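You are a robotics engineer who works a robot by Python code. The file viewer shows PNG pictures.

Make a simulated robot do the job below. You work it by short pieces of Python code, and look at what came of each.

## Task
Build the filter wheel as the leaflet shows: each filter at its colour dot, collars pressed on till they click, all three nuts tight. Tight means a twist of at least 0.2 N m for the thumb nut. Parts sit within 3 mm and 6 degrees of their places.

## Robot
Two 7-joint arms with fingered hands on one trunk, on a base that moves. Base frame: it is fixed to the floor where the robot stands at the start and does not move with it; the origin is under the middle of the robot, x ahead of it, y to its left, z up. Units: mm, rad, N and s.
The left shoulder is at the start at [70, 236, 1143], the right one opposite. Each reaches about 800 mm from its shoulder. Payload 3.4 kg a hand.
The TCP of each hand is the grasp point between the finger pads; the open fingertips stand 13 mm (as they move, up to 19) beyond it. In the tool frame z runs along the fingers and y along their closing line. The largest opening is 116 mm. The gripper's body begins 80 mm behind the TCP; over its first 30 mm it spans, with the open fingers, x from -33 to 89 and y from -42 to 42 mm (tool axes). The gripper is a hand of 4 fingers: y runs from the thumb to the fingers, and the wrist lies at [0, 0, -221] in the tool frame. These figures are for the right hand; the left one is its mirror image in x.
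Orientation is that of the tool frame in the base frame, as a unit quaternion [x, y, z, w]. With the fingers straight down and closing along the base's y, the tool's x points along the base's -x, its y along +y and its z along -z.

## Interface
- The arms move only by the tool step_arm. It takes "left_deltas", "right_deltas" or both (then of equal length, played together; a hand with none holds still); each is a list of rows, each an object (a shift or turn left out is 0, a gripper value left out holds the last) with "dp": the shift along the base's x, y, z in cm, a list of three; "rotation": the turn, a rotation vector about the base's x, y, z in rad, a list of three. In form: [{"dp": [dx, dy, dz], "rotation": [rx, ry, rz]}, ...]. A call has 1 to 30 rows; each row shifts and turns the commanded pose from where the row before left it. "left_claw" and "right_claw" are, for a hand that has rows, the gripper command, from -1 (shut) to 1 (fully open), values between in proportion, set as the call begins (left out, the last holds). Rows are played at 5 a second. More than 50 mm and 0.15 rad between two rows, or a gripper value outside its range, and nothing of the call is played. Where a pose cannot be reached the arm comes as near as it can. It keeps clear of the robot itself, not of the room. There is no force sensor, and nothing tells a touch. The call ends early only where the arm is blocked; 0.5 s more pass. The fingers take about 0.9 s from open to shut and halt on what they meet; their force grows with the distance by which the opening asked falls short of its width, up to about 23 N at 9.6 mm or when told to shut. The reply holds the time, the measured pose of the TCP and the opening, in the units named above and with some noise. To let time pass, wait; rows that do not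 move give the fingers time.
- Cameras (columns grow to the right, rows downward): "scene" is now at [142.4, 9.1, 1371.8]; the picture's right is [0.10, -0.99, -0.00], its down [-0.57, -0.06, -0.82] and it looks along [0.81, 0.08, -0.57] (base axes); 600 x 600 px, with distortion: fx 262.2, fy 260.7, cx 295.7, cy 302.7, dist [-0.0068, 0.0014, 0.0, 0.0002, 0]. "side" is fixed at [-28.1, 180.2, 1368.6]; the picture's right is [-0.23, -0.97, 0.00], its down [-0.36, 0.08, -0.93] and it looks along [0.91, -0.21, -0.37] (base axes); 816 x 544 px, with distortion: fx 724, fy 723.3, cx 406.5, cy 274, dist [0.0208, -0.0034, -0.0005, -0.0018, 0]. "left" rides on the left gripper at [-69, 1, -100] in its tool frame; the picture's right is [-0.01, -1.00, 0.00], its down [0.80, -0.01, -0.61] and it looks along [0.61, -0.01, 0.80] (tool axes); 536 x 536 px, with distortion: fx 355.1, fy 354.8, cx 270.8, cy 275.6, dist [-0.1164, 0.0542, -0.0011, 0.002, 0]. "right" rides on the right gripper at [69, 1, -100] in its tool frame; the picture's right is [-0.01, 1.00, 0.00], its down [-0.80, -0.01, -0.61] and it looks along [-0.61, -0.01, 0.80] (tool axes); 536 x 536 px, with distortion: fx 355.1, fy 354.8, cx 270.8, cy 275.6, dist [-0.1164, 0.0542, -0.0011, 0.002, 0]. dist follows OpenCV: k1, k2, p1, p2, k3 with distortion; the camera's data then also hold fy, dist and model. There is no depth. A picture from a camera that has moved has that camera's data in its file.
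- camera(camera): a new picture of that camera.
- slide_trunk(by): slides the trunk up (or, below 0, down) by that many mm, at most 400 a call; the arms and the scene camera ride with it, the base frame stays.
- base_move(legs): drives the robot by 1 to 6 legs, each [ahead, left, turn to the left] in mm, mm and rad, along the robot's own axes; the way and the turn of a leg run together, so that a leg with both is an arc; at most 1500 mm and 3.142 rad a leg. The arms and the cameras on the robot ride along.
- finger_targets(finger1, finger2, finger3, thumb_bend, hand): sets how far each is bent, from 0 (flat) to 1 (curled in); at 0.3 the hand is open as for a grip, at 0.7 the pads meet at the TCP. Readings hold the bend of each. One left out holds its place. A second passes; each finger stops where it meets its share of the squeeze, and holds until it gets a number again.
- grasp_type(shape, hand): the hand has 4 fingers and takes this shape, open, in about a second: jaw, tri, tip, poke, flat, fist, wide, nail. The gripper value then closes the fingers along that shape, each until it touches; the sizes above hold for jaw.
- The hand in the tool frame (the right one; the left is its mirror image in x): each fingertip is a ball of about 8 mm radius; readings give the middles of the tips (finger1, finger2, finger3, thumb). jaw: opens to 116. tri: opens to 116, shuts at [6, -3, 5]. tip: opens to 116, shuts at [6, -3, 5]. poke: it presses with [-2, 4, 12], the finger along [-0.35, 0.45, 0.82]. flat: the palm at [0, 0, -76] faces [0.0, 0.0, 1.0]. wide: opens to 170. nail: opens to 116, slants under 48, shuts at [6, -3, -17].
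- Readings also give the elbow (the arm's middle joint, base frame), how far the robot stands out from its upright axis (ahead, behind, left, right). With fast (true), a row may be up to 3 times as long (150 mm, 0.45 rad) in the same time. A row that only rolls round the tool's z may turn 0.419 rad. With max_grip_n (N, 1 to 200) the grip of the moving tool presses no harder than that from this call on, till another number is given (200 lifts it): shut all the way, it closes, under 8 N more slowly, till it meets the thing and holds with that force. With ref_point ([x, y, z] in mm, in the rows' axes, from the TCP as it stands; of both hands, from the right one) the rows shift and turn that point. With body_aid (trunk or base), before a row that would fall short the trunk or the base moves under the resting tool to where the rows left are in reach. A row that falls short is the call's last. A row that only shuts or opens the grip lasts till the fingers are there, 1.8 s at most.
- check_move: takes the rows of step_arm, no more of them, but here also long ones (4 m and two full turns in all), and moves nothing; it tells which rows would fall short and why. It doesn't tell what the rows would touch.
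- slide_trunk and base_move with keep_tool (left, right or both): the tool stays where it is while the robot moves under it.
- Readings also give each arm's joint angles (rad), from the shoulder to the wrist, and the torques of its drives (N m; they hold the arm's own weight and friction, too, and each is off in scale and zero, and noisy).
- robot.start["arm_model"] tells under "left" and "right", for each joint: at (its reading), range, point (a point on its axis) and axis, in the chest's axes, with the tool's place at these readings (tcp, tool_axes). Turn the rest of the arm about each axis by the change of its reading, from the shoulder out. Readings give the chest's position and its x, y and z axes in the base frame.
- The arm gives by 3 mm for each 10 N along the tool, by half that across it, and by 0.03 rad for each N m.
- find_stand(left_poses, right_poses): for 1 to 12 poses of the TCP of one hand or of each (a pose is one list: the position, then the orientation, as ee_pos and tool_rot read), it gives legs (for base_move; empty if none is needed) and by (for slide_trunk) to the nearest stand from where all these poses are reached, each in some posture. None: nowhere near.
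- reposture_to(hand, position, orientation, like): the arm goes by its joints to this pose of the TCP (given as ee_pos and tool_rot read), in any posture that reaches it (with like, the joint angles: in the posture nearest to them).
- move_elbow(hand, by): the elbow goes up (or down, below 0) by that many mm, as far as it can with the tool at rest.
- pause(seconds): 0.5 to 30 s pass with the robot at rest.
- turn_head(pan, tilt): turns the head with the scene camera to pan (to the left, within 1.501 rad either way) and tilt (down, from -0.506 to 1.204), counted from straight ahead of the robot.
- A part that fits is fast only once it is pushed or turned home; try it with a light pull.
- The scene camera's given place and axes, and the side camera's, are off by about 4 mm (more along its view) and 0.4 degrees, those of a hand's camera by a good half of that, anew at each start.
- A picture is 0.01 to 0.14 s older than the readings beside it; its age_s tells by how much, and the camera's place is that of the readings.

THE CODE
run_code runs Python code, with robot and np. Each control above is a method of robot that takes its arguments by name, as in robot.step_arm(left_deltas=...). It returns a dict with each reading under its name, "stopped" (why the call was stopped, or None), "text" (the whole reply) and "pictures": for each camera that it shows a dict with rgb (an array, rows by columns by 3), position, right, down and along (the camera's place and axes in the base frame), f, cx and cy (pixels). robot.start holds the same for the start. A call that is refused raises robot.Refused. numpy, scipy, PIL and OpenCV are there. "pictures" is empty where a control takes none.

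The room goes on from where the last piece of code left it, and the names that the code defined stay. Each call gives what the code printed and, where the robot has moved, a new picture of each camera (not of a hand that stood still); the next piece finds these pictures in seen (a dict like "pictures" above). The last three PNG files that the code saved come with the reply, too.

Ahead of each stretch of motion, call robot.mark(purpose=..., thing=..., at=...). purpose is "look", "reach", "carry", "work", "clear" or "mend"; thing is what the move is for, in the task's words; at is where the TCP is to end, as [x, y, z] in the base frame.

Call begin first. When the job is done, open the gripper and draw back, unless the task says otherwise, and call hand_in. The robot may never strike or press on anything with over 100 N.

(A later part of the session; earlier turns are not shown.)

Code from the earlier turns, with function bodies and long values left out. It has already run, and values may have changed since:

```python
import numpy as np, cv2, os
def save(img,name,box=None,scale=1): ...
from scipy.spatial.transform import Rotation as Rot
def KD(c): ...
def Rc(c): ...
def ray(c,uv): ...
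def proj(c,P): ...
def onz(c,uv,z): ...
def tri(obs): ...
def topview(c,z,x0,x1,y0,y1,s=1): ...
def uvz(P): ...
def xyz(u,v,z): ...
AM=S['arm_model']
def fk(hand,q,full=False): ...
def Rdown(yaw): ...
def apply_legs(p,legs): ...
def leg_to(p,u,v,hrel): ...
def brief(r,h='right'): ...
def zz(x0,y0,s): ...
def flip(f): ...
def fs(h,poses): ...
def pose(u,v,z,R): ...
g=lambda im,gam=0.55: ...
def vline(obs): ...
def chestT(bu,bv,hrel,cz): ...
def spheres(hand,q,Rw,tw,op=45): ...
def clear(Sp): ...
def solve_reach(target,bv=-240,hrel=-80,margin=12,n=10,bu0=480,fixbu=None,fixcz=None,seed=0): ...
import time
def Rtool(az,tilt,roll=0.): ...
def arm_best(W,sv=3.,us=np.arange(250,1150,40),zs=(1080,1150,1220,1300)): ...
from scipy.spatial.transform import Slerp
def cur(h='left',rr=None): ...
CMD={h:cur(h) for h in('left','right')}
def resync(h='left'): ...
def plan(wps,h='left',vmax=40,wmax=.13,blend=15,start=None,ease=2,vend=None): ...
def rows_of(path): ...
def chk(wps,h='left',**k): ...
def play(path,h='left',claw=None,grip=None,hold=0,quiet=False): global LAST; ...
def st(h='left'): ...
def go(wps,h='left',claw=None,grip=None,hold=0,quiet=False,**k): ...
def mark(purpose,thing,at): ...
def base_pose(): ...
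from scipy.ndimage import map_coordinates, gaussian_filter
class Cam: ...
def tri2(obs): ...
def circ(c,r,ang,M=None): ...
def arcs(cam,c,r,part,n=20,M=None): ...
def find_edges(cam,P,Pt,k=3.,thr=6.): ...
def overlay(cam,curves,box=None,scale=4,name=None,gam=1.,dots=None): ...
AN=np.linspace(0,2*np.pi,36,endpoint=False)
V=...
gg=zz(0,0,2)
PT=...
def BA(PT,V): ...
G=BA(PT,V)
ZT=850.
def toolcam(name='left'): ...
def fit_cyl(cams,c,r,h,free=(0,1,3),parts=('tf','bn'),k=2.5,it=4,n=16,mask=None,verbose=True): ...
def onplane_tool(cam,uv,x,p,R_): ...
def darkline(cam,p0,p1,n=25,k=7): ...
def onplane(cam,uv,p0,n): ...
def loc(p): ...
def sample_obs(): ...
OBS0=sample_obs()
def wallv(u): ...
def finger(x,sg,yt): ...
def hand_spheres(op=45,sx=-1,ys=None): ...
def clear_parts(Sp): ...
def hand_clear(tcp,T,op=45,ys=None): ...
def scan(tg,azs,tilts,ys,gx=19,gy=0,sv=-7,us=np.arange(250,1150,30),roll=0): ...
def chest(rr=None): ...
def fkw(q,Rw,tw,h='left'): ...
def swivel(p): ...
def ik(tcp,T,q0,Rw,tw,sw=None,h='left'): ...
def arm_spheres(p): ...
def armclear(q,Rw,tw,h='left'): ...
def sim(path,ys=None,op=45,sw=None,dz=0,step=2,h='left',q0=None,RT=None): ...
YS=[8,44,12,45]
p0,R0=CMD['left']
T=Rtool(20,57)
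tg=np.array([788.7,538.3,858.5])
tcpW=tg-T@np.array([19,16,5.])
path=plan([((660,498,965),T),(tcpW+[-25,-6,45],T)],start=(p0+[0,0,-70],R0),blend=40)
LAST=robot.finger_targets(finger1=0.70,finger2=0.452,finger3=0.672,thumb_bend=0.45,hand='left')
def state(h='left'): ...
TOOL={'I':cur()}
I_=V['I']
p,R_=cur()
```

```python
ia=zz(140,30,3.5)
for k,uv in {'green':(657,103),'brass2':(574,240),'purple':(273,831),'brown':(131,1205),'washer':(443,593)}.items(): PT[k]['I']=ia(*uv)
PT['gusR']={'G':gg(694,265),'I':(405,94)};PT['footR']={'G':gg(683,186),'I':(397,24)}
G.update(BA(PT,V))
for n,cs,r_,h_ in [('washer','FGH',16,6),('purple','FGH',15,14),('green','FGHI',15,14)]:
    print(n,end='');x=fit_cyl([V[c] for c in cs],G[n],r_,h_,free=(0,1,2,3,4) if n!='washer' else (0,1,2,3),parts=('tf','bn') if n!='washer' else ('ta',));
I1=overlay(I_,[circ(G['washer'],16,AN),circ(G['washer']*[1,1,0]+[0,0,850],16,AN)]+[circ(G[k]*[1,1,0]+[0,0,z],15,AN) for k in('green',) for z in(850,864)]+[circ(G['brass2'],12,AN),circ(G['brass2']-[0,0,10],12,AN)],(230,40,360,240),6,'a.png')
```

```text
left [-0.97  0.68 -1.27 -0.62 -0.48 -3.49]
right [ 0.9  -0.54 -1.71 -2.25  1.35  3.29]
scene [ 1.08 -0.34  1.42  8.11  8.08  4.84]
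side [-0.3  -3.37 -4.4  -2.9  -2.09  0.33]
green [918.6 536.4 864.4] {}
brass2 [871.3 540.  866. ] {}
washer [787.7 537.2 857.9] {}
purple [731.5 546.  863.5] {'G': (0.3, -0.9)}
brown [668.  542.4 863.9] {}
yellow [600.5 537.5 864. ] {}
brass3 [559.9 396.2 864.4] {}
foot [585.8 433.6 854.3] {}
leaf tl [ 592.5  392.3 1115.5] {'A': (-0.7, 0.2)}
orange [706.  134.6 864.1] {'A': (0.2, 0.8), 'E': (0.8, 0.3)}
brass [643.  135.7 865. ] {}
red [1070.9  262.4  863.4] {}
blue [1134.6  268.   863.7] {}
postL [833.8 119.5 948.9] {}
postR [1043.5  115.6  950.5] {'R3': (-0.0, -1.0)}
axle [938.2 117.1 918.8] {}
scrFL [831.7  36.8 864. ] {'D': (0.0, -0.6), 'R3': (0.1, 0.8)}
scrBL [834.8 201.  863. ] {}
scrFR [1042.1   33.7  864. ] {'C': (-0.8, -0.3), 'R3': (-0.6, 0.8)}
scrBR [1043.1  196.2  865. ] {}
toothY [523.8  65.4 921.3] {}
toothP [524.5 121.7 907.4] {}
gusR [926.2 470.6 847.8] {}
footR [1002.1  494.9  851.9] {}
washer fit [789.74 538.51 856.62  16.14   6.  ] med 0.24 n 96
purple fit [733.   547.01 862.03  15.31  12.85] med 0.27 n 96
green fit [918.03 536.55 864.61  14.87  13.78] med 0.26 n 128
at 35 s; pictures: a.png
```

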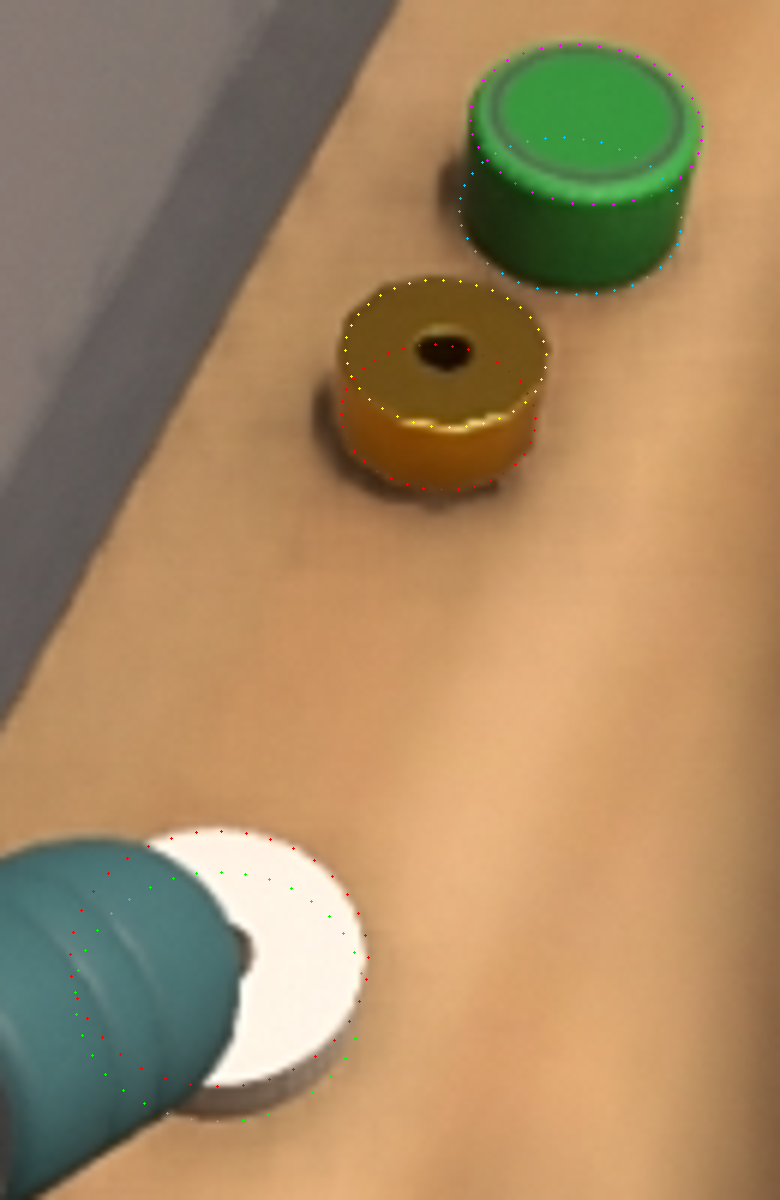

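```python
tg=np.array([788.0,537.4,858.8]);tcpW=tg-T@np.array([19,16.5,4.9])
go([(tcpW+[-8,-2,32],T),(tcpW,T)],blend=15,vmax=25);state();print(LAST['left_fingertips'],LAST['left_joint torques'])
```

```text
t=37.2 tcp [799.4 523.8 878.1] err [-0.1 -0.2  0.7] [ 0. -5.  3.] open 37.8 q [ 0.99  1.5  -1.45  1.11 -0.36  0.31 -2.75] elb [ 422.  265. 1119.] cz 1142.8
swivel 69 armclear 15 fk off [ 1.8 -0.8 -1.6] shoulder [ 443.   -7. 1143.] elbow [ 420.  266. 1119.]
[[-19.4, 7.8, 4.6], [19.1, 44.2, 4.8], [18.8, -12.8, 4.8], [-18.6, -44.5, 5.0]] [5.2, 6.54, 3.78, -1.95, -0.01, -0.02, -0.05]
at 37 s; pictures: scene, left, side
```

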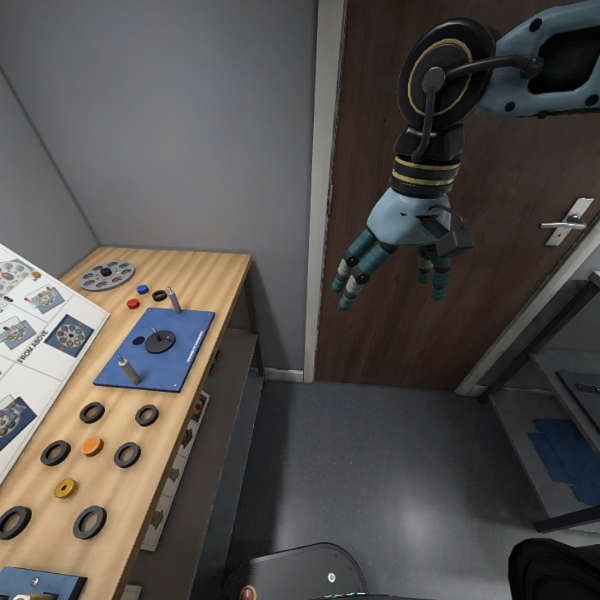

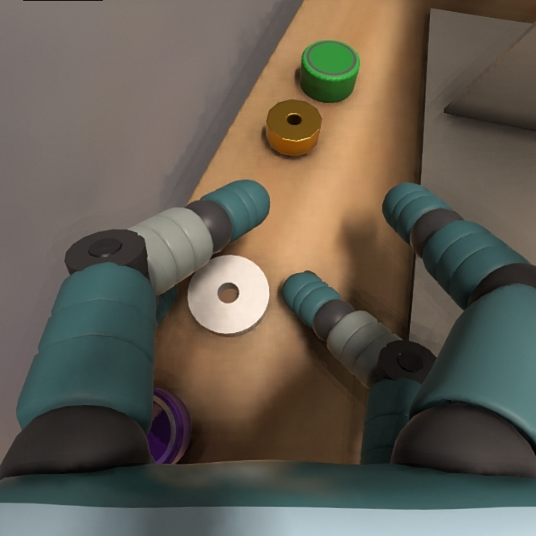

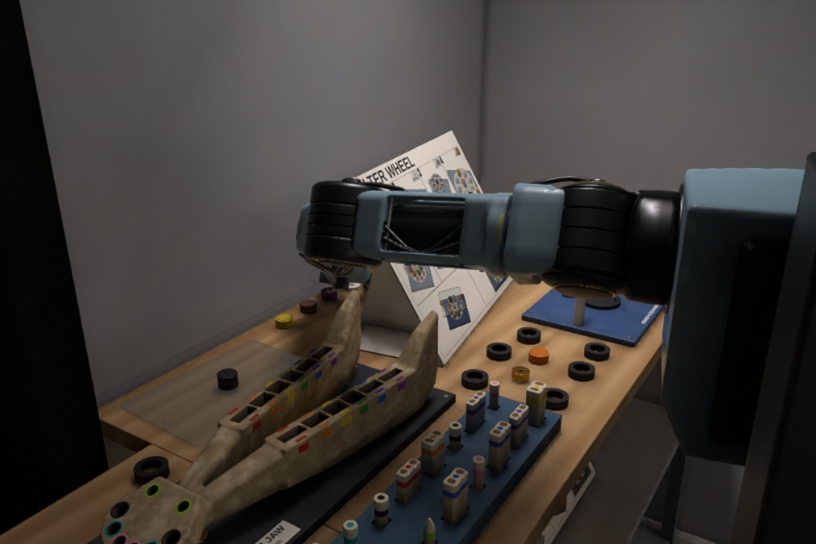

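```python
V['J']=J_=Cam(seen['left'],'left');TOOL['J']=cur()
save(J_.rgb,'b.png',(140,30,400,370),4)
x=fit_cyl([J_],[788,537.4,857],16,6,free=(0,1,2),parts=('tf',));
x=fit_cyl([J_],[788,537.4,857],4.3,6,free=(0,1,3),parts=('ta',));
x=fit_cyl([J_],[788,537.4,857],16,6,free=(0,1,3),parts=('ta',));
p,R_=cur();print([ (p+R_@np.array(t)).round(1) for t in LAST['left_fingertips']])
print(fit_cyl([J_,I_],G['green'],15,14,free=(0,1,2,3,4)))
```

```text
fit [788.7  538.33 857.35  16.     6.  ] med 0.08 n 15
 fit [788.74 538.39 857.     4.24   6.  ] med 0.05 n 32
 fit [788.75 538.39 857.    16.06   6.  ] med 0.08 n 32
[array([810.2, 536.1, 891.9]), array([778.3, 563.1, 859.4]), array([798.1, 509.7, 859.7]), array([828.1, 487. , 891.1])]
 fit [923.21 537.43 861.12  15.14  14.81] med 0.17 n 64
[923.21 537.43 861.12  15.14  14.81]
at 37 s; pictures: b.png
```

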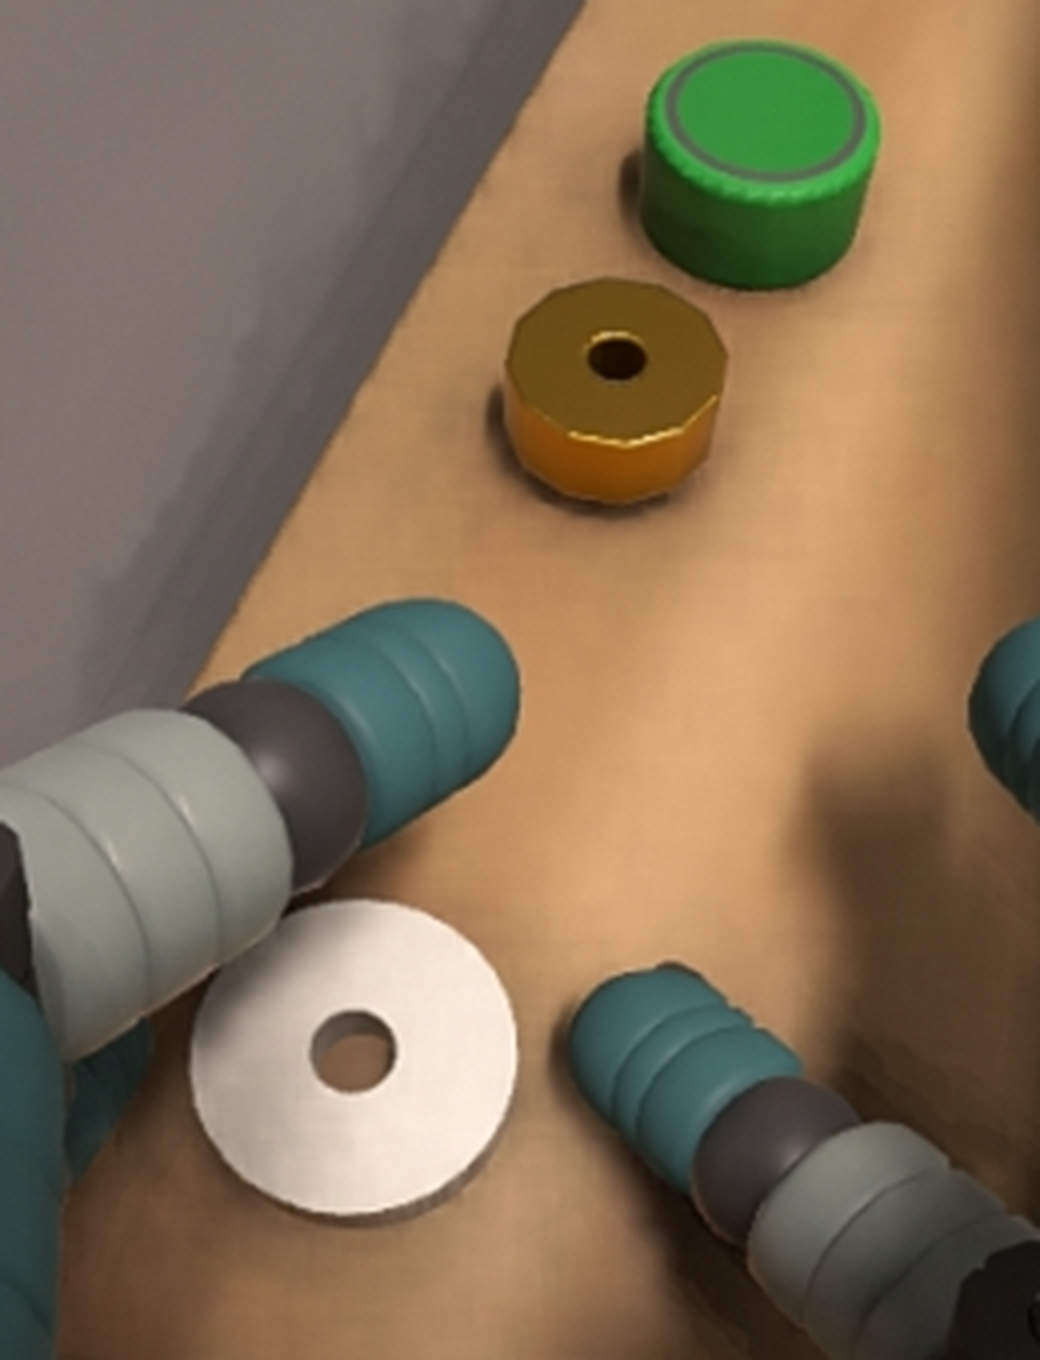

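```python
def tips(h='left'):
    p,R_=cur(h);return np.array([p+R_@np.array(t) for t in LAST[h+'_fingertips']])
def cam(name='left'):
    c=robot.camera(camera=name);return Cam(c['pictures'][name],name)
go([(tcpW+[1.0,.5,-1.0],T)]);print(tips().round(1))
LAST=robot.finger_targets(finger2=0.56,finger3=0.70,hand='left');print(LAST['left_fingertips'],LAST['left_bend']);st()
K_=cam();V['K']=K_;TOOL['K']=cur()
save(K_.rgb,'a.png',(140,200,400,400),4)
```

```text
t=37.9 tcp [799.7 524.1 877.8] err [-0.8 -0.4  1.4] [ 0. -5.  3.] open 37.8 q [ 0.99  1.49 -1.45  1.1  -0.37  0.32 -2.75] elb [ 422.  263. 1116.] cz 1142.8
[[810.4 536.4 891.6]
 [778.5 563.4 859.1]
 [797.4 510.7 859.3]
 [828.4 487.3 890.8]]
[[-19.4, 7.8, 4.6], [19.3, 34.9, 4.7], [18.9, -8.1, 5.1], [-18.6, -44.5, 5.0]] [0.7, 0.51, 0.7, 0.45]
t=39.2 tcp [801.4 524.  877. ] err [ 0.9 -0.5  0.6] [-2. -7. -0.] open 37.8 q [ 1.    1.49 -1.45  1.1  -0.37  0.32 -2.74] elb [ 424.  265. 1119.] cz 1142.8
at 39 s; pictures: scene, side, a.png
```

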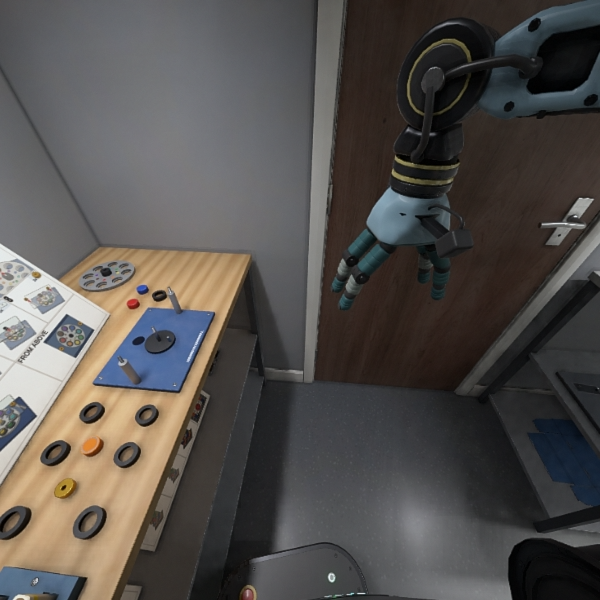

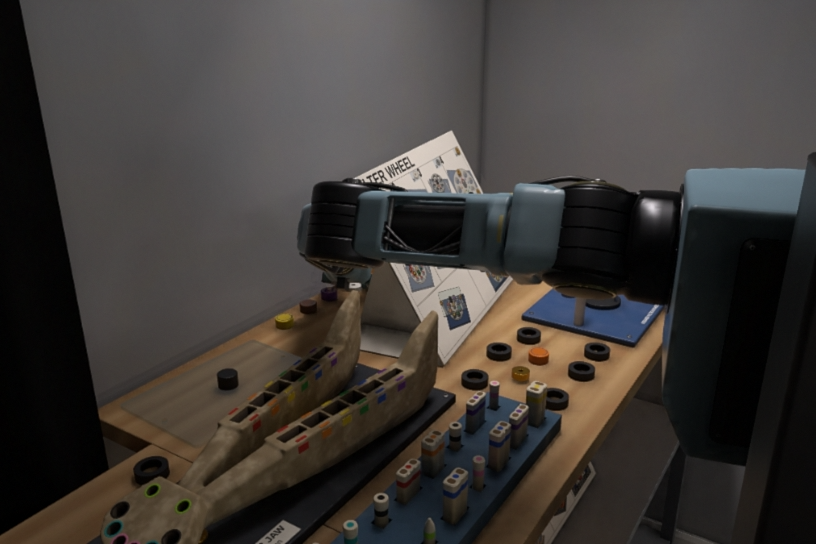

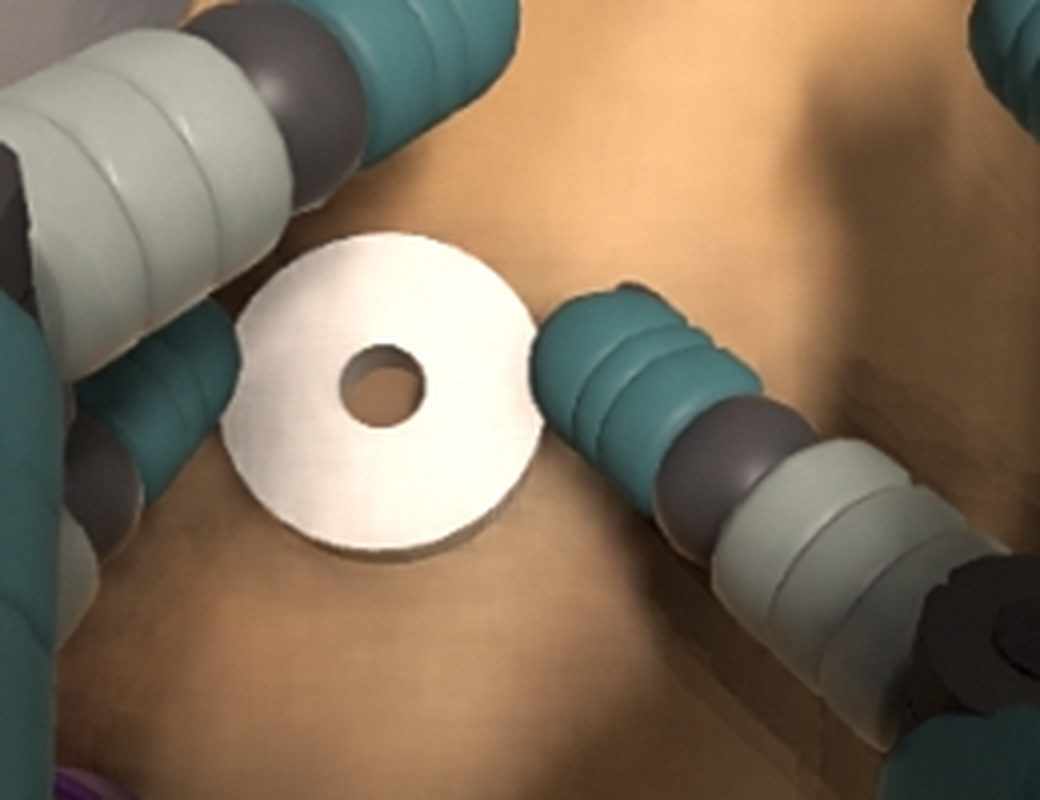

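```python
YS=[8,35,8,45]
mark('carry','washer',(930,105,950))
p0=CMD['left'][0]
go([(p0+[-1,-1,14],T),(p0+[-12,-5,40],T),((715,506,950),T)],blend=10,vmax=25);state();print(LAST['left_fingertips'])
T2=Rtool(45,57);gW=np.array([19,13.5,4.9])
axle=G['axle'].copy()
pre=axle+np.array([-32,-32,70])-T2@gW
path=plan([((630,495,1020),T),((590,470,1160),Rtool(22,57)),((760,260,1150),Rtool(35,57)),(pre,T2)],blend=50)
print(len(path));sim(path,YS)
```

```text
t=41.4 tcp [714.4 506.1 947.6] err [-0.6  0.1 -2.4] [-0. -4.  3.] open 37.8 q [ 1.09  1.89 -1.49  1.49 -0.51  0.35 -2.59] elb [ 330.  242. 1171.] cz 1142.4
swivel 69 armclear 38 fk off [ 3.8  1.2 -1.7] shoulder [ 441.   -7. 1142.] elbow [ 328.  243. 1171.]
[[-19.4, 7.8, 4.6], [19.3, 34.1, 4.7], [18.6, -9.9, 3.2], [-18.6, -44.5, 5.0]]
24
0 [715. 506. 950.] ik 0.0 [ 1.06  1.88 -1.46  1.48 -0.54  0.35 -2.55] arm 34 {'obs': 33, 'wall': 33, 'table': 85}
2 [679. 501. 980.] ik 0.0 [ 1.07  2.02 -1.44  1.56 -0.52  0.42 -2.56] arm 51 {'obs': 34, 'wall': 38, 'table': 114}
4 [ 631.  492. 1034.] ik 0.0 [ 1.04  2.21 -1.36  1.64 -0.47  0.53 -2.56] arm 98 {'obs': 31, 'wall': 47, 'table': 168}
6 [ 606.  480. 1102.] ik 0.0 [ 0.97  2.36 -1.21  1.68 -0.45  0.64 -2.47] arm 133 {'obs': 20, 'wall': 61, 'table': 237}
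8 [ 606.  454. 1152.] ik 0.0 [ 0.93  2.48 -1.08  1.77 -0.48  0.67 -2.31] arm 164 {'obs': 26, 'wall': 89, 'table': 287}
10 [ 646.  400. 1157.] ik 0.0 [ 0.95  2.53 -0.97  2.03 -0.82  0.54 -1.84] arm 164 {'obs': 16, 'wall': 146, 'table': 291}
12 [ 694.  342. 1154.] ik 0.0 [ 0.94  2.48 -0.81  2.25 -1.36  0.56 -1.13] arm 176 {'obs': 31, 'wall': 206, 'table': 289}
14 [ 741.  284. 1150.] ik 0.0 [ 0.85  2.3  -0.57  2.38 -1.75  0.79 -0.57] arm 177 {'obs': 86, 'wall': 265, 'table': 284}
16 [ 786.  231. 1127.] ik 0.0 [ 0.49  2.07 -0.19  2.43 -2.    1.08 -0.2 ] arm 177 {'obs': 126, 'wall': 320, 'table': 262}
18 [ 829.  183. 1089.] ik 0.0 [-0.28  2.01  0.48  2.4  -2.18  1.33  0.08] arm 177 {'obs': 122, 'wall': 369, 'table': 224}
20 [ 872.  134. 1051.] ik 0.0 [-0.88  2.2   0.94  2.28 -2.28  1.5   0.28] arm 152 {'obs': 81, 'wall': 419, 'table': 185}
22 [ 912.   89. 1015.] ik 0.0 [-1.14  2.44  1.09  2.09 -2.32  1.59  0.4 ] arm 164 {'obs': 56, 'wall': 466, 'table': 149}
23 [ 920.   80. 1007.] ik 0.0 [-1.15  2.5   1.08  2.04 -2.31  1.59  0.43] arm 170 {'obs': 56, 'wall': 475, 'table': 142}
at 41 s; pictures: scene, left, side
```

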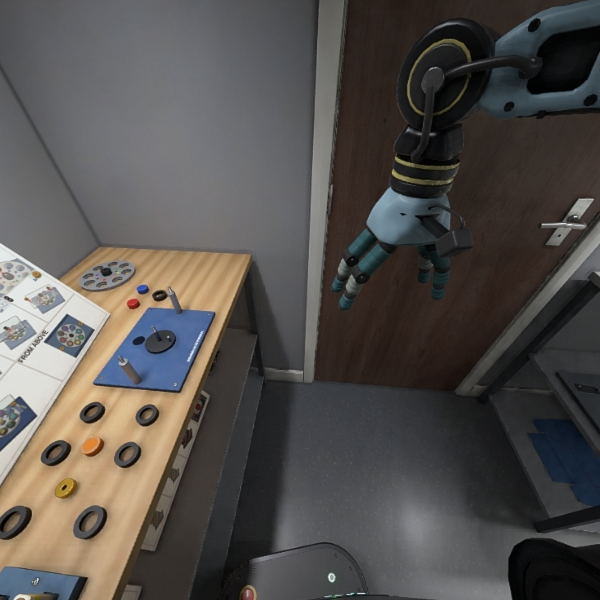

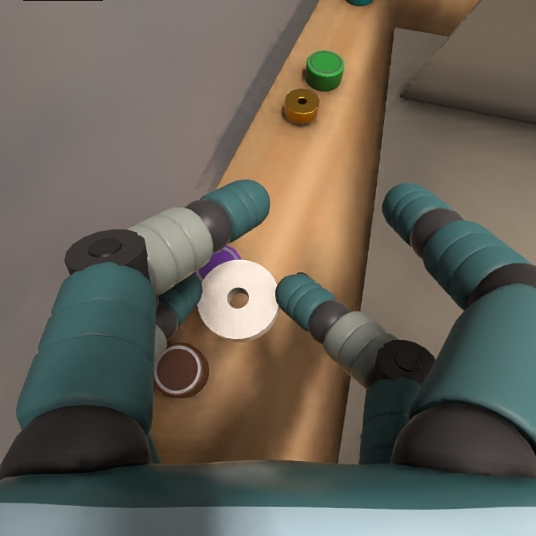

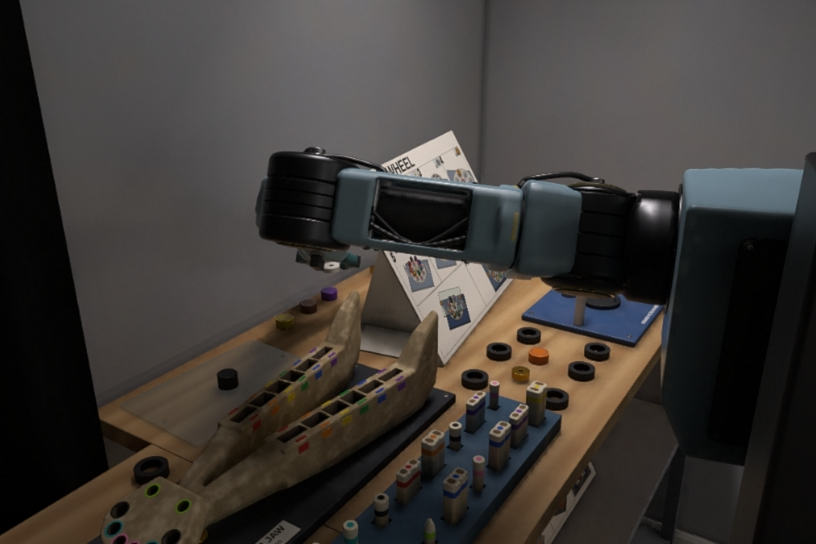

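```python
def jac(q,Rw,tw,h='left'):
    t,R_,p,a=fkw(q,Rw,tw,h);return t,R_,np.vstack([np.cross(a,t-p).T/300,a.T]),p
def follow(path,q,Rw,tw,h='left',W=None,sub=4):
    W=np.ones(7) if W is None else np.array(W,float);lim=np.array(AM[h]['range']);out=[q.copy()];errs=[0]
    t0,R0_,_,_=jac(q,Rw,tw,h);off=t0-path[0][0]
    for (p0,Ra),(p1,Rb) in zip(path[:-1],path[1:]):
        dr=Rot.from_matrix(Rb@Ra.T).as_rotvec()
        for k in range(1,sub+1):
            p=p0+(p1-p0)*k/sub+off;Rt=Rot.from_rotvec(dr*k/sub).as_matrix()@Ra
            for it in range(2):
                t,R_,J,_=jac(q,Rw,tw,h);e=np.r_[(p-t)/300,Rot.from_matrix(Rt@R_.T).as_rotvec()]
                w=W.copy()
                for rep in range(3):
                    dq=(J.T/w[:,None])@np.linalg.solve((J/w)@J.T+1e-4*np.eye(6),e)
                    bad=((q+dq<lim[:,0]+.03)&(dq<0))|((q+dq>lim[:,1]-.03)&(dq>0))
                    if not bad.any(): break
                    w[bad]*=1e3
                q=np.clip(q+dq,lim[:,0],lim[:,1])
        out.append(q.copy());errs.append(np.linalg.norm(e)*300)
    return np.array(out),np.array(errs)
Rw,tw=chest()
pa=plan([(tcpW+[-8,-2,32],T),(tcpW,T)],blend=15,vmax=25,start=(np.array([715,508,943.]),T))
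print(follow(pa,np.array([1.09,1.87,-1.5,1.47,-0.48,0.35,-2.62]),Rw,tw)[0][-1],'obs [0.99 1.5 -1.45 1.11 -0.36 0.31 -2.75]')
pa=plan([((660,498,965),T),((715,508,943),T)],blend=30,start=(np.array([567,490,1060.]),Rtool(15,60)))
print(follow(pa,np.array([1.15,2.33,-1.44,1.56,-0.28,0.78,-2.84]),Rw,tw)[0][-1],'obs [1.09 1.87 -1.5 1.47 -0.48 0.35 -2.62]')
def sim(path,ys=None,op=45,step=2,h='left',q0=None,RT=None,dz=0,show=True):
    Rw,tw=RT or chest();tw=tw+[0,0,dz];q=np.array(LAST[h+'_joint angles']) if q0 is None else np.array(q0,float)
    Q,E=follow(path,q,Rw,tw,h)
    idx=list(range(0,len(path),step))
    if idx[-1]!=len(path)-1: idx.append(len(path)-1)
    for i in idx:
        p,R_=path[i];c,pp=armclear(Q[i],Rw,tw,h)
        if show: print(i,p.round(),'e',round(E[i],1),Q[i].round(2),'sw',round(swivel(pp)),'arm',c,{k:round(v) for k,v in hand_clear(p,R_,op,ys).items() if k!='rw'})
    return Q[-1]
path=plan([((690,505,1040),T),((690,500,1175),Rtool(20,57)),((860,340,1170),Rtool(32,57)),(pre,T2)],blend=50)
sim(path,YS)
```

```text
[ 0.96  1.49 -1.4   1.12 -0.46  0.31 -2.67] obs [0.99 1.5 -1.45 1.11 -0.36 0.31 -2.75]
[ 0.97  1.88 -1.42  1.47 -0.37  0.34 -2.69] obs [1.09 1.87 -1.5 1.47 -0.48 0.35 -2.62]
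0 [715. 506. 950.] e 0.0 [ 1.09  1.89 -1.49  1.49 -0.51  0.35 -2.59] sw 69 arm 38 {'obs': 33, 'wall': 33, 'table': 85}
2 [702. 505. 996.] e 0.1 [ 1.    1.98 -1.33  1.53 -0.59  0.43 -2.46] sw 69 arm 35 {'obs': 32, 'wall': 33, 'table': 130}
4 [ 691.  504. 1069.] e 0.1 [ 0.91  2.08 -1.12  1.54 -0.65  0.56 -2.32] sw 72 arm 72 {'obs': 17, 'wall': 35, 'table': 204}
6 [ 692.  499. 1142.] e 0.1 [ 0.8   2.13 -0.89  1.5  -0.68  0.7  -2.19] sw 74 arm 111 {'obs': 35, 'wall': 40, 'table': 277}
8 [ 723.  469. 1174.] e 0.3 [ 0.64  2.22 -0.72  1.6  -0.73  0.63 -1.97] sw 69 arm 137 {'obs': 46, 'wall': 72, 'table': 308}
10 [ 778.  417. 1172.] e 0.6 [ 0.37  2.4  -0.57  1.78 -0.77  0.39 -1.64] sw 52 arm 140 {'obs': 32, 'wall': 127, 'table': 307}
12 [ 832.  365. 1170.] e 0.7 [ 0.15  2.53 -0.37  1.88 -1.18  0.31 -0.98] sw 40 arm 172 {'obs': 40, 'wall': 181, 'table': 305}
14 [ 867.  308. 1149.] e 0.5 [ 0.04  2.52 -0.15  1.99 -1.73  0.47 -0.29] sw 38 arm 177 {'obs': 81, 'wall': 240, 'table': 284}
16 [ 882.  245. 1111.] e 0.3 [-0.11  2.54  0.05  2.13 -2.    0.68  0.14] sw 36 arm 177 {'obs': 118, 'wall': 305, 'table': 245}
18 [ 896.  182. 1071.] e 0.3 [-0.36  2.54  0.32  2.17 -2.09  0.96  0.38] sw 39 arm 177 {'obs': 121, 'wall': 370, 'table': 206}
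20 [ 911.  119. 1032.] e 0.5 [-0.73  2.54  0.69  2.13 -2.15  1.29  0.5 ] sw 49 arm 177 {'obs': 72, 'wall': 435, 'table': 167}
22 [ 920.   80. 1007.] e 0.2 [-1.07  2.54  1.    2.06 -2.26  1.55  0.48] sw 63 arm 177 {'obs': 56, 'wall': 475, 'table': 142}
at 41 s; pictures: none, as the robot has not moved
```

```python
Rw,tw=chest();q_now=np.array(LAST['left_joint angles'])
for sw in (60,80,100,120):
    qq,e=ik(axle+[0,0,5]-T2@gW,T2,np.array([1.3,.7,-1.2,2.,-1.5,1.2,0]),Rw,tw,sw);print(sw,qq,round(e,1),armclear(qq,Rw,tw)[0],armclear(qq,Rw,tw)[1][3].round())
path=plan([((735,512,1030),Rtool(18,65)),((750,510,1190),Rtool(18,80)),((930,440,1190),Rtool(15,80)),((1000,260,1120),Rtool(25,70)),(pre,T2)],blend=50)
sim(path,YS)
```

```text
60 [ 1.94  0.57 -2.25  1.87 -2.4   1.39  0.52] 0.0 131 [ 637.  173. 1212.]
80 [ 1.61  0.71 -1.87  1.87 -2.6   1.55  0.3 ] 0.0 116 [ 624.  199. 1144.]
100 [ 1.23  0.73 -1.42  1.87 -2.83  1.66  0.06] 0.0 51 [ 608.  199. 1071.]
120 [ 1.17  0.72 -1.35  1.87 -2.86  1.67  0.02] 0.9 42 [ 606.  197. 1061.]
0 [715. 506. 950.] e 0.0 [ 1.09  1.89 -1.49  1.49 -0.51  0.35 -2.59] sw 69 arm 38 {'obs': 33, 'wall': 33, 'table': 85}
2 [726. 509. 997.] e 0.1 [ 1.11  1.91 -1.41  1.49 -0.52  0.39 -2.57] sw 73 arm 28 {'obs': 25, 'wall': 28, 'table': 129}
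4 [ 739.  511. 1073.] e 0.1 [ 1.15  1.93 -1.29  1.49 -0.53  0.43 -2.54] sw 79 arm 37 {'obs': 17, 'wall': 25, 'table': 202}
6 [ 747.  510. 1148.] e 0.1 [ 1.15  1.95 -1.15  1.49 -0.56  0.44 -2.47] sw 85 arm 66 {'obs': 36, 'wall': 26, 'table': 272}
8 [ 785.  496. 1188.] e 0.2 [ 1.03  1.88 -0.95  1.49 -0.67  0.39 -2.33] sw 88 arm 72 {'obs': 53, 'wall': 38, 'table': 304}
10 [ 856.  469. 1190.] e 1.0 [ 0.66  1.72 -0.52  1.47 -1.08  0.36 -1.96] sw 91 arm 62 {'obs': 44, 'wall': 64, 'table': 306}
12 [ 920.  434. 1186.] e 0.5 [ 0.75  1.34 -0.32  1.44 -1.75  0.59 -1.64] sw 116 arm 45 {'obs': 39, 'wall': 96, 'table': 302}
14 [ 956.  374. 1164.] e 0.6 [ 0.82  1.22 -0.4   1.6  -2.21  0.74 -1.2 ] sw 118 arm 60 {'obs': 33, 'wall': 160, 'table': 287}
16 [ 982.  306. 1138.] e 0.4 [ 0.87  1.06 -0.48  1.74 -2.53  0.97 -0.94] sw 121 arm 23 {'obs': 79, 'wall': 231, 'table': 266}
18 [ 988.  241. 1107.] e 0.3 [ 0.89  0.91 -0.57  1.85 -2.75  1.23 -0.76] sw 123 arm -2 {'obs': 126, 'wall': 302, 'table': 237}
20 [ 964.  180. 1070.] e 0.6 [ 1.01  0.9  -0.84  2.   -2.83  1.49 -0.46] sw 115 arm 12 {'obs': 121, 'wall': 369, 'table': 201}
22 [ 937.  118. 1031.] e 0.4 [ 1.16  0.8  -1.12  2.06 -2.83  1.76 -0.18] sw 108 arm 37 {'obs': 78, 'wall': 434, 'table': 165}
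24 [ 920.   80. 1007.] e 0.0 [ 1.17  0.68 -1.21  2.06 -2.83  1.92 -0.06] sw 108 arm 50 {'obs': 56, 'wall': 475, 'table': 142}
at 41 s; pictures: none, as the robot has not moved
```

```python
from scipy.interpolate import PchipInterpolator, CubicSpline
def resample(poses,vmax=42,wmax=.135,ease=2):
    Ps=np.array([p for p,_ in poses]);Rs=Rot.from_matrix(np.array([R_ for _,R_ in poses]))
    seg=np.maximum(np.maximum(np.linalg.norm(np.diff(Ps,axis=0),axis=1)/vmax,(Rs[1:]*Rs[:-1].inv()).magnitude()/wmax),1e-5)
    s=np.r_[0,np.cumsum(seg)];T_=s[-1];n=max(1,int(np.ceil(T_)))
    while True:
        w=np.minimum(np.minimum(np.arange(n)+.75,n-np.arange(n)-.25)/ease,1.)
        if w.max()/w.sum()*T_<=1.0001: break
        n+=1
    t=np.r_[0,np.cumsum(w)]/w.sum()*T_;t[-1]=T_;sl=Slerp(s,Rs)
    return [(np.array([np.interp(tt,s,Ps[:,k]) for k in range(3)]),sl([tt]).as_matrix()[0]) for tt in t]
def jplan(wps,h='left',RT=None,q0=None,start=None,smooth=.12,**k):
    """wps: (tcp,R,q_guess,swivel); joint-space path through them, as tool poses"""
    Rw,tw=RT or chest();q=np.array(LAST[h+'_joint angles']) if q0 is None else np.array(q0,float);st_=start or CMD[h]
    Qs=[q]
    for p,R_,qg,sw in wps:
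        qq,e=ik(np.array(p,float),R_,np.array(qg,float) if qg is not None else Qs[-1],Rw,tw,sw,h)
        if e>1: print('ik err',e,p)
        Qs.append(qq)
    Qs=np.array(Qs);d=np.r_[0,np.cumsum(np.linalg.norm(np.diff(Qs,axis=0)*[1,2,.7,1.3,.5,.7,.4],axis=1)+1e-3)]
    ts=np.linspace(0,d[-1],120);out=[]
    for t in ts:
        b=min(smooth,t,d[-1]-t);tt=np.linspace(t-b,t+b,9)
        qq=np.array([np.interp(tt,d,Qs[:,j]).mean() for j in range(7)]);out.append(fkw(qq,Rw,tw,h)[:2])
    dp0=st_[0]-out[0][0];dr0=Rot.from_matrix(st_[1]@out[0][1].T).as_rotvec();dp1=np.array(wps[-1][0])-out[-1][0];dr1=Rot.from_matrix(wps[-1][1]@out[-1][1].T).as_rotvec()
    out=[(p+dp0*(1-a)+dp1*a,Rot.from_rotvec(dr0*(1-a)+dr1*a).as_matrix()@R_) for (p,R_),a in zip(out,ts/ts[-1])]
    return resample(out,**k),Qs
qB=[1.7,.65,-2,2.0,-2.5,1.6,.4]
path,Qs=jplan([((715,510,1060),Rtool(18,60),None,75),((725,510,1190),Rtool(18,65),None,80),((960,330,1170),Rtool(20,62),[1.3,1.1,-1.3,1.6,-1.6,.9,-1.],85),(pre,T2,qB,70)],smooth=.2)
print(Qs,len(path));sim(path,YS)
```

```text
[[ 1.09  1.89 -1.49  1.49 -0.51  0.35 -2.59]
 [ 0.95  1.97 -1.14  1.47 -0.64  0.55 -2.38]
 [ 0.73  2.03 -0.71  1.36 -0.65  0.7  -2.24]
 [ 2.37  1.2  -2.17  1.56 -1.85  0.76 -0.96]
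 [ 1.94  0.66 -2.01  2.04 -2.34  1.62  0.4 ]] 25
0 [715. 506. 950.] e 0.0 [ 1.09  1.89 -1.49  1.49 -0.51  0.35 -2.59] sw 69 arm 38 {'obs': 33, 'wall': 33, 'table': 85}
2 [ 718.  511. 1000.] e 0.1 [ 1.02  1.93 -1.32  1.48 -0.59  0.44 -2.48] sw 72 arm 31 {'obs': 28, 'wall': 27, 'table': 134}
4 [ 720.  515. 1081.] e 0.1 [ 0.95  1.97 -1.08  1.45 -0.69  0.58 -2.33] sw 77 arm 65 {'obs': 24, 'wall': 22, 'table': 214}
6 [ 727.  514. 1162.] e 0.1 [ 0.87  1.98 -0.82  1.38 -0.76  0.71 -2.2 ] sw 83 arm 94 {'obs': 54, 'wall': 23, 'table': 294}
8 [ 754.  498. 1105.] e 0.1 [ 0.82  1.92 -0.88  1.41 -0.72  0.65 -2.07] sw 80 arm 71 {'obs': 15, 'wall': 39, 'table': 231}
10 [ 809.  458. 1064.] e 0.2 [ 0.67  1.79 -0.74  1.44 -0.87  0.62 -1.85] sw 81 arm 26 {'obs': -19, 'wall': 75, 'table': 187}
12 [ 872.  408. 1060.] e 1.0 [ 0.59  1.54 -0.44  1.48 -1.37  0.76 -1.49] sw 97 arm 24 {'obs': -21, 'wall': 123, 'table': 184}
14 [ 927.  360. 1093.] e 0.5 [ 0.87  1.26 -0.47  1.53 -1.84  1.01 -1.29] sw 115 arm 60 {'obs': 0, 'wall': 172, 'table': 221}
16 [ 961.  323. 1153.] e 0.5 [ 1.12  1.09 -0.57  1.59 -2.2   1.19 -1.17] sw 123 arm 55 {'obs': 72, 'wall': 213, 'table': 287}
18 [ 969.  257. 1110.] e 0.3 [ 1.15  0.96 -0.69  1.71 -2.39  1.43 -0.91] sw 120 arm 44 {'obs': 116, 'wall': 285, 'table': 246}
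20 [ 960.  193. 1061.] e 0.3 [ 1.12  0.84 -0.82  1.83 -2.57  1.64 -0.65] sw 118 arm 35 {'obs': 127, 'wall': 353, 'table': 198}
22 [ 939.  124. 1023.] e 0.4 [ 1.07  0.71 -0.95  1.97 -2.8   1.84 -0.36] sw 116 arm 31 {'obs': 80, 'wall': 428, 'table': 158}
24 [ 920.   80. 1007.] e 0.1 [ 1.18  0.69 -1.21  2.06 -2.83  1.92 -0.05] sw 108 arm 51 {'obs': 56, 'wall': 475, 'table': 142}
at 41 s; pictures: none, as the robot has not moved
```

```python
def rodb(a,t):  # batched Rodrigues, a (N,3) unit, t (N)
    K=np.zeros(a.shape[:-1]+(3,3));K[...,0,1]=-a[...,2];K[...,0,2]=a[...,1];K[...,1,0]=a[...,2];K[...,1,2]=-a[...,0];K[...,2,0]=-a[...,1];K[...,2,1]=a[...,0]
    return np.eye(3)+np.sin(t)[...,None,None]*K+(1-np.cos(t))[...,None,None]*(K@K)
MD={h:dict(P=np.array(AM[h]['point']),A=np.array(AM[h]['axis'])/np.linalg.norm(AM[h]['axis'],axis=1)[:,None],at=np.array(AM[h]['at']),tcp=np.array(AM[h]['tcp']),T=Rot.from_matrix(np.array(AM[h]['tool_axes']).T).as_matrix(),lim=np.array(AM[h]['range'])) for h in AM}
def fkb(Q,Rw,tw,h='left'):
    m=MD[h];N=len(Q);R_=np.tile(Rw,(N,1,1));t=np.tile(tw,(N,1));P=np.zeros((N,7,3));A_=np.zeros((N,7,3))
    for i in range(7):
        p=R_@m['P'][i]+t;a=R_@m['A'][i];P[:,i]=p;A_[:,i]=a;Ri=rodb(a,Q[:,i]-m['at'][i]);R_=Ri@R_;t=(Ri@(t-p)[...,None])[...,0]+p
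    return R_@m['tcp']+t,R_@m['T'],P,A_
WJ=np.array([1.,1,1,1,1,1,1])
def followb(Ps,Rs,q0,Rw,tw,h='left',W=None,damp=1e-4):
    """Ps (N,M,3), Rs (N,M,3,3) dense paths"""
    W=WJ if W is None else W;N,M=Ps.shape[:2];q=np.tile(q0,(N,1));lim=MD[h]['lim'];Qs=[];Es=[];PP=[]
    off=fkb(q,Rw,tw,h)[0]-Ps[:,0]
    for k in range(M):
        for it in range(2):
            t,R_,P,A_=fkb(q,Rw,tw,h);D=Rs[:,k]@R_.transpose(0,2,1)
            e=np.concatenate([(Ps[:,k]+off-t)/300,.5*np.stack([D[:,2,1]-D[:,1,2],D[:,0,2]-D[:,2,0],D[:,1,0]-D[:,0,1]],1)],1)
            J=np.concatenate([np.cross(A_,t[:,None]-P)/300,A_],2).transpose(0,2,1);w=np.ones((N,7))*W
            for rep in range(2):
                Jw=J/w[:,None];dq=(Jw.transpose(0,2,1)@np.linalg.solve(Jw@J.transpose(0,2,1)+damp*np.eye(6),e[...,None]))[...,0]
                bad=((q+dq<lim[:,0]+.03)&(dq<0))|((q+dq>lim[:,1]-.03)&(dq>0))
                if not bad.any(): break
                w[bad]*=1e3
            q=np.clip(q+np.clip(dq,-.3,.3),lim[:,0],lim[:,1])
        Qs.append(q);Es.append(np.linalg.norm(e,axis=1)*300);PP.append(P-off[:,None])
    return np.stack(Qs,1),np.stack(Es,1),np.stack(PP,1)
from scipy.ndimage import distance_transform_edt
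GO=np.array([0,-100,800.]);GS=6.
def make_sdf(pts):
    global SDF
    shape=(240,120,110);occ=np.ones(shape,bool);i=np.round((pts-GO)/GS).astype(int);occ[i[:,0],i[:,1],i[:,2]]=False;SDF=(distance_transform_edt(occ)*GS).astype('f4')
make_sdf(OBS0)
def sdf(P):
    sh=P.shape[:-1];X=((P.reshape(-1,3)-GO)/GS).T;return map_coordinates(SDF,X,order=1,mode='nearest').reshape(sh)
def clearb(P,r): return np.minimum(np.minimum(sdf(P),wallv(P[...,0])-P[...,1]),np.minimum(np.where(P[...,1]>-60,P[...,2]-ZT,999),1345-P[...,0]))-r
def dense(Pw,Rw_,M=48,sm=.05):
    seg=np.maximum(np.linalg.norm(np.diff(Pw,axis=0),axis=1)/42,(Rw_[1:]*Rw_[:-1].inv()).magnitude()/.135)+1e-3;s=np.r_[0,np.cumsum(seg)];L=s[-1];s=s/L
    ts=np.linspace(0,1,M);b=np.minimum(np.minimum(ts,1-ts),min(.3,1.6/L));tt=ts[:,None]+b[:,None]*np.linspace(-1,1,7)
    P=np.stack([np.interp(tt,s,Pw[:,k]).mean(1) for k in range(3)],1)
    qs=Rw_.as_quat()
    for i in range(1,len(qs)):
        if qs[i]@qs[i-1]<0: qs[i]*=-1
    Qq=np.stack([np.interp(tt,s,qs[:,k]).mean(1) for k in range(4)],1)
    return P,Rot.from_quat(Qq).as_matrix(),L
def optpath(wps,free,ys=None,op=45,qgoal=None,wq=2.,h='left',RT=None,q0=None,start=None,iters=25,N=64,sigp=30,sigr=.15,hm=20,am=30,seed=0,extra=None,fixrot=False,rotw=1.):
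    Rw,tw=RT or chest();q0=np.array(LAST[h+'_joint angles']) if q0 is None else np.array(q0,float);st_=start or CMD[h]
    Pw0=np.array([st_[0]]+[np.array(w[0],float) for w in wps]);R0_=Rot.from_matrix(np.array([st_[1]]+[w[1] for w in wps]));fi=np.array(free)+1
    H=hand_spheres(op,-1,ys);H=np.vstack([H,extra]) if extra is not None else H;lim=MD[h]['lim'];rng=np.random.default_rng(seed)
    mu=np.zeros(len(fi)*6);sg=np.tile([sigp]*3+([0,0,sigr] if fixrot else [sigr]*3),len(fi)).astype(float);best=(1e9,mu)
    def build(x):
        x=x.reshape(-1,6);Pw=Pw0.copy();Pw[fi]+=x[:,:3];rv=np.zeros((len(Pw),3));rv[fi]=x[:,3:];return dense(Pw,Rot.from_rotvec(rv)*R0_)
    ss=np.linspace(0,1,7)[:,None];rad=np.r_[[52]*6,62,[55,50,43,41,41,46]]
    for it in range(iters):
        X=mu+sg*rng.normal(size=(N,len(mu)));X[0]=best[1];X[1]=mu;B_=[build(x) for x in X];Ps=np.array([b[0] for b in B_]);Rs=np.array([b[1] for b in B_]);L=np.array([b[2] for b in B_])
        Q,E,P=followb(Ps,Rs,q0,Rw,tw,h)
        Sp=np.concatenate([P[:,:,1,None]+(P[:,:,3,None]-P[:,:,1,None])*ss,P[:,:,3,None]+(P[:,:,5,None]-P[:,:,3,None])*ss[1:]],2)
        ca=clearb(Sp,rad).min(2);Hp=Ps[:,:,None]+np.einsum('nmij,kj->nmki',Rs,H[:,:3]);ch=clearb(Hp,H[:,3]).min(2)
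        jm=np.minimum(Q-lim[:,0],lim[:,1]-Q)
        c=L+(np.maximum(am-ca,0)**2).mean(1)*.3+(np.maximum(hm-ch,0)**2).mean(1)*.8+(np.maximum(.25-jm,0)**2).sum(2).mean(1)*400+(np.maximum(E-3,0)).mean(1)*3+np.abs(np.diff(Q,axis=1)).max(2).sum(1)*1.5
        c=c+np.linalg.norm(np.diff(Ps,axis=1),axis=2).sum(1)/100+rotw*np.linalg.norm(np.diff(Rs,axis=1),axis=(2,3)).sum(1)
        if qgoal is not None: c=c+wq*np.nansum((Q[:,-1]-np.array(qgoal,float))**2,1)
        o=np.argsort(c);el=X[o[:N//5]];w=np.log(len(el)+.5)-np.log(np.arange(1,len(el)+1));w/=w.sum()
        sg=np.sqrt(.6*sg**2+.4*(w@(el-mu)**2));mu=w@el
        if c[o[0]]<best[0]: j=o[0];best=(c[j],X[j].copy(),ca[j].min(),ch[j].min(),jm[j].min(),E[j].max(),Q[j,-1])
    print('cost %.1f arm %.0f hand %.0f jm %.2f err %.1f'%(best[0],*best[2:6]),best[6])
    P,R_,L=build(best[1]);return resample(list(zip(P,R_)))
t0=time.time()
path=optpath([((730,510,1060),Rtool(18,62)),((740,510,1190),Rtool(18,70)),((950,360,1170),Rtool(20,65)),(pre,T2)],[0,1,2],ys=YS,qgoal=[1.8,.66,-1.9,2.04,-2.4,1.65,.3],wq=4)
print(time.time()-t0,len(path));sim(path,YS)
```

```text
cost 32.9 arm 30 hand 17 jm 0.20 err 1.6 [ 1.55  0.73 -1.6   2.06 -2.57  1.81  0.2 ]
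7.900784254074097 20
0 [715. 506. 950.] e 0.0 [ 1.09  1.89 -1.49  1.49 -0.51  0.35 -2.59] sw 69 arm 38 {'obs': 33, 'wall': 33, 'table': 85}
2 [739. 509. 994.] e 0.2 [ 1.21  1.84 -1.48  1.38 -0.4   0.5  -2.66] sw 75 arm 39 {'obs': 37, 'wall': 25, 'table': 123}
4 [ 778.  509. 1064.] e 0.3 [ 1.28  1.69 -1.35  1.14 -0.4   0.77 -2.61] sw 86 arm 46 {'obs': 21, 'wall': 20, 'table': 184}
6 [ 819.  492. 1129.] e 0.4 [ 1.45  1.45 -1.16  0.85 -0.72  1.1  -2.4 ] sw 105 arm 31 {'obs': 20, 'wall': 30, 'table': 246}
8 [ 858.  435. 1167.] e 0.6 [ 1.66  1.35 -1.17  0.97 -1.1   1.22 -2.03] sw 115 arm 69 {'obs': 29, 'wall': 78, 'table': 289}
10 [ 887.  362. 1172.] e 0.4 [ 1.76  1.31 -1.23  1.26 -1.39  1.28 -1.57] sw 113 arm 92 {'obs': 42, 'wall': 163, 'table': 301}
12 [ 901.  289. 1143.] e 0.5 [ 1.74  1.35 -1.3   1.66 -1.66  1.21 -1.1 ] sw 105 arm 110 {'obs': 86, 'wall': 241, 'table': 277}
14 [ 907.  222. 1100.] e 0.7 [ 1.69  1.32 -1.38  1.98 -2.03  1.24 -0.59] sw 97 arm 116 {'obs': 130, 'wall': 315, 'table': 235}
16 [ 913.  155. 1056.] e 0.6 [ 1.63  1.11 -1.47  2.13 -2.36  1.47 -0.15] sw 92 arm 92 {'obs': 108, 'wall': 390, 'table': 193}
18 [ 919.   92. 1016.] e 0.4 [ 1.56  0.8  -1.58  2.09 -2.55  1.76  0.14] sw 90 arm 104 {'obs': 59, 'wall': 461, 'table': 151}
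19 [ 920.   80. 1007.] e 0.1 [ 1.55  0.73 -1.6   2.06 -2.57  1.81  0.19] sw 90 arm 108 {'obs': 56, 'wall': 475, 'table': 142}
at 41 s; pictures: none, as the robot has not moved
```

```python
path=optpath([((730,510,1060),Rtool(18,62)),((760,505,1190),Rtool(18,65)),((900,360,1180),Rtool(20,60)),(pre,T2)],[0,1,2],ys=YS,qgoal=[1.8,.66,-1.9,2.04,-2.4,1.65,.3],wq=4,hm=32,am=45,iters=35)
path=resample(path,vmax=35)
sim(path,YS)
c=robot.check_move(left_deltas=rows_of(path)[:30]);print(len(path),c['text'])
```

```text
cost 39.5 arm 33 hand 29 jm 0.09 err 3.5 [ 1.26  0.71 -1.3   2.06 -2.76  1.9   0.01]
0 [715. 506. 950.] e 0.0 [ 1.09  1.89 -1.49  1.49 -0.51  0.35 -2.59] sw 69 arm 38 {'obs': 33, 'wall': 33, 'table': 85}
2 [706. 505. 992.] e 0.2 [ 1.11  1.92 -1.41  1.42 -0.47  0.57 -2.54] sw 73 arm 52 {'obs': 44, 'wall': 32, 'table': 122}
4 [ 699.  502. 1060.] e 0.2 [ 1.13  1.91 -1.26  1.26 -0.44  0.88 -2.43] sw 80 arm 56 {'obs': 28, 'wall': 30, 'table': 180}
6 [ 722.  495. 1122.] e 0.2 [ 1.1   1.82 -1.02  1.15 -0.55  1.04 -2.3 ] sw 91 arm 47 {'obs': 30, 'wall': 34, 'table': 240}
8 [ 770.  474. 1164.] e 0.4 [ 1.07  1.69 -0.75  1.16 -0.86  1.08 -2.11] sw 104 arm 67 {'obs': 43, 'wall': 54, 'table': 285}
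10 [ 811.  423. 1181.] e 0.6 [ 1.11  1.55 -0.58  1.31 -1.25  1.2  -1.76] sw 115 arm 101 {'obs': 39, 'wall': 105, 'table': 306}
12 [ 844.  363. 1185.] e 0.4 [ 1.26  1.37 -0.57  1.42 -1.55  1.42 -1.44] sw 124 arm 95 {'obs': 50, 'wall': 165, 'table': 314}
14 [ 872.  301. 1175.] e 0.2 [ 1.33  1.24 -0.63  1.56 -1.72  1.53 -1.16] sw 123 arm 99 {'obs': 88, 'wall': 228, 'table': 309}
16 [ 889.  244. 1142.] e 0.3 [ 1.28  1.22 -0.7   1.82 -1.89  1.5  -0.85] sw 116 arm 90 {'obs': 128, 'wall': 289, 'table': 278}
18 [ 899.  191. 1099.] e 0.5 [ 1.22  1.15 -0.82  2.05 -2.18  1.54 -0.52] sw 109 arm 70 {'obs': 148, 'wall': 348, 'table': 236}
20 [ 909.  139. 1056.] e 0.4 [ 1.2   0.96 -0.99  2.14 -2.51  1.71 -0.26] sw 108 arm 45 {'obs': 97, 'wall': 407, 'table': 193}
22 [ 918.   90. 1015.] e 0.3 [ 1.18  0.73 -1.17  2.09 -2.78  1.89 -0.08] sw 108 arm 46 {'obs': 59, 'wall': 464, 'table': 151}
23 [ 920.   80. 1007.] e 0.1 [ 1.18  0.69 -1.21  2.06 -2.83  1.92 -0.05] sw 108 arm 50 {'obs': 56, 'wall': 475, 'table': 142}
24 every row is in reach
left fingertips at the last pose, as now bent (base frame): [[984.0, -409.0, 1019.0], [964.0, -383.0, 987.0], [962.0, -427.0, 988.0], [984.0, -461.0, 1019.0]]
at 41 s; pictures: scene, side
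```

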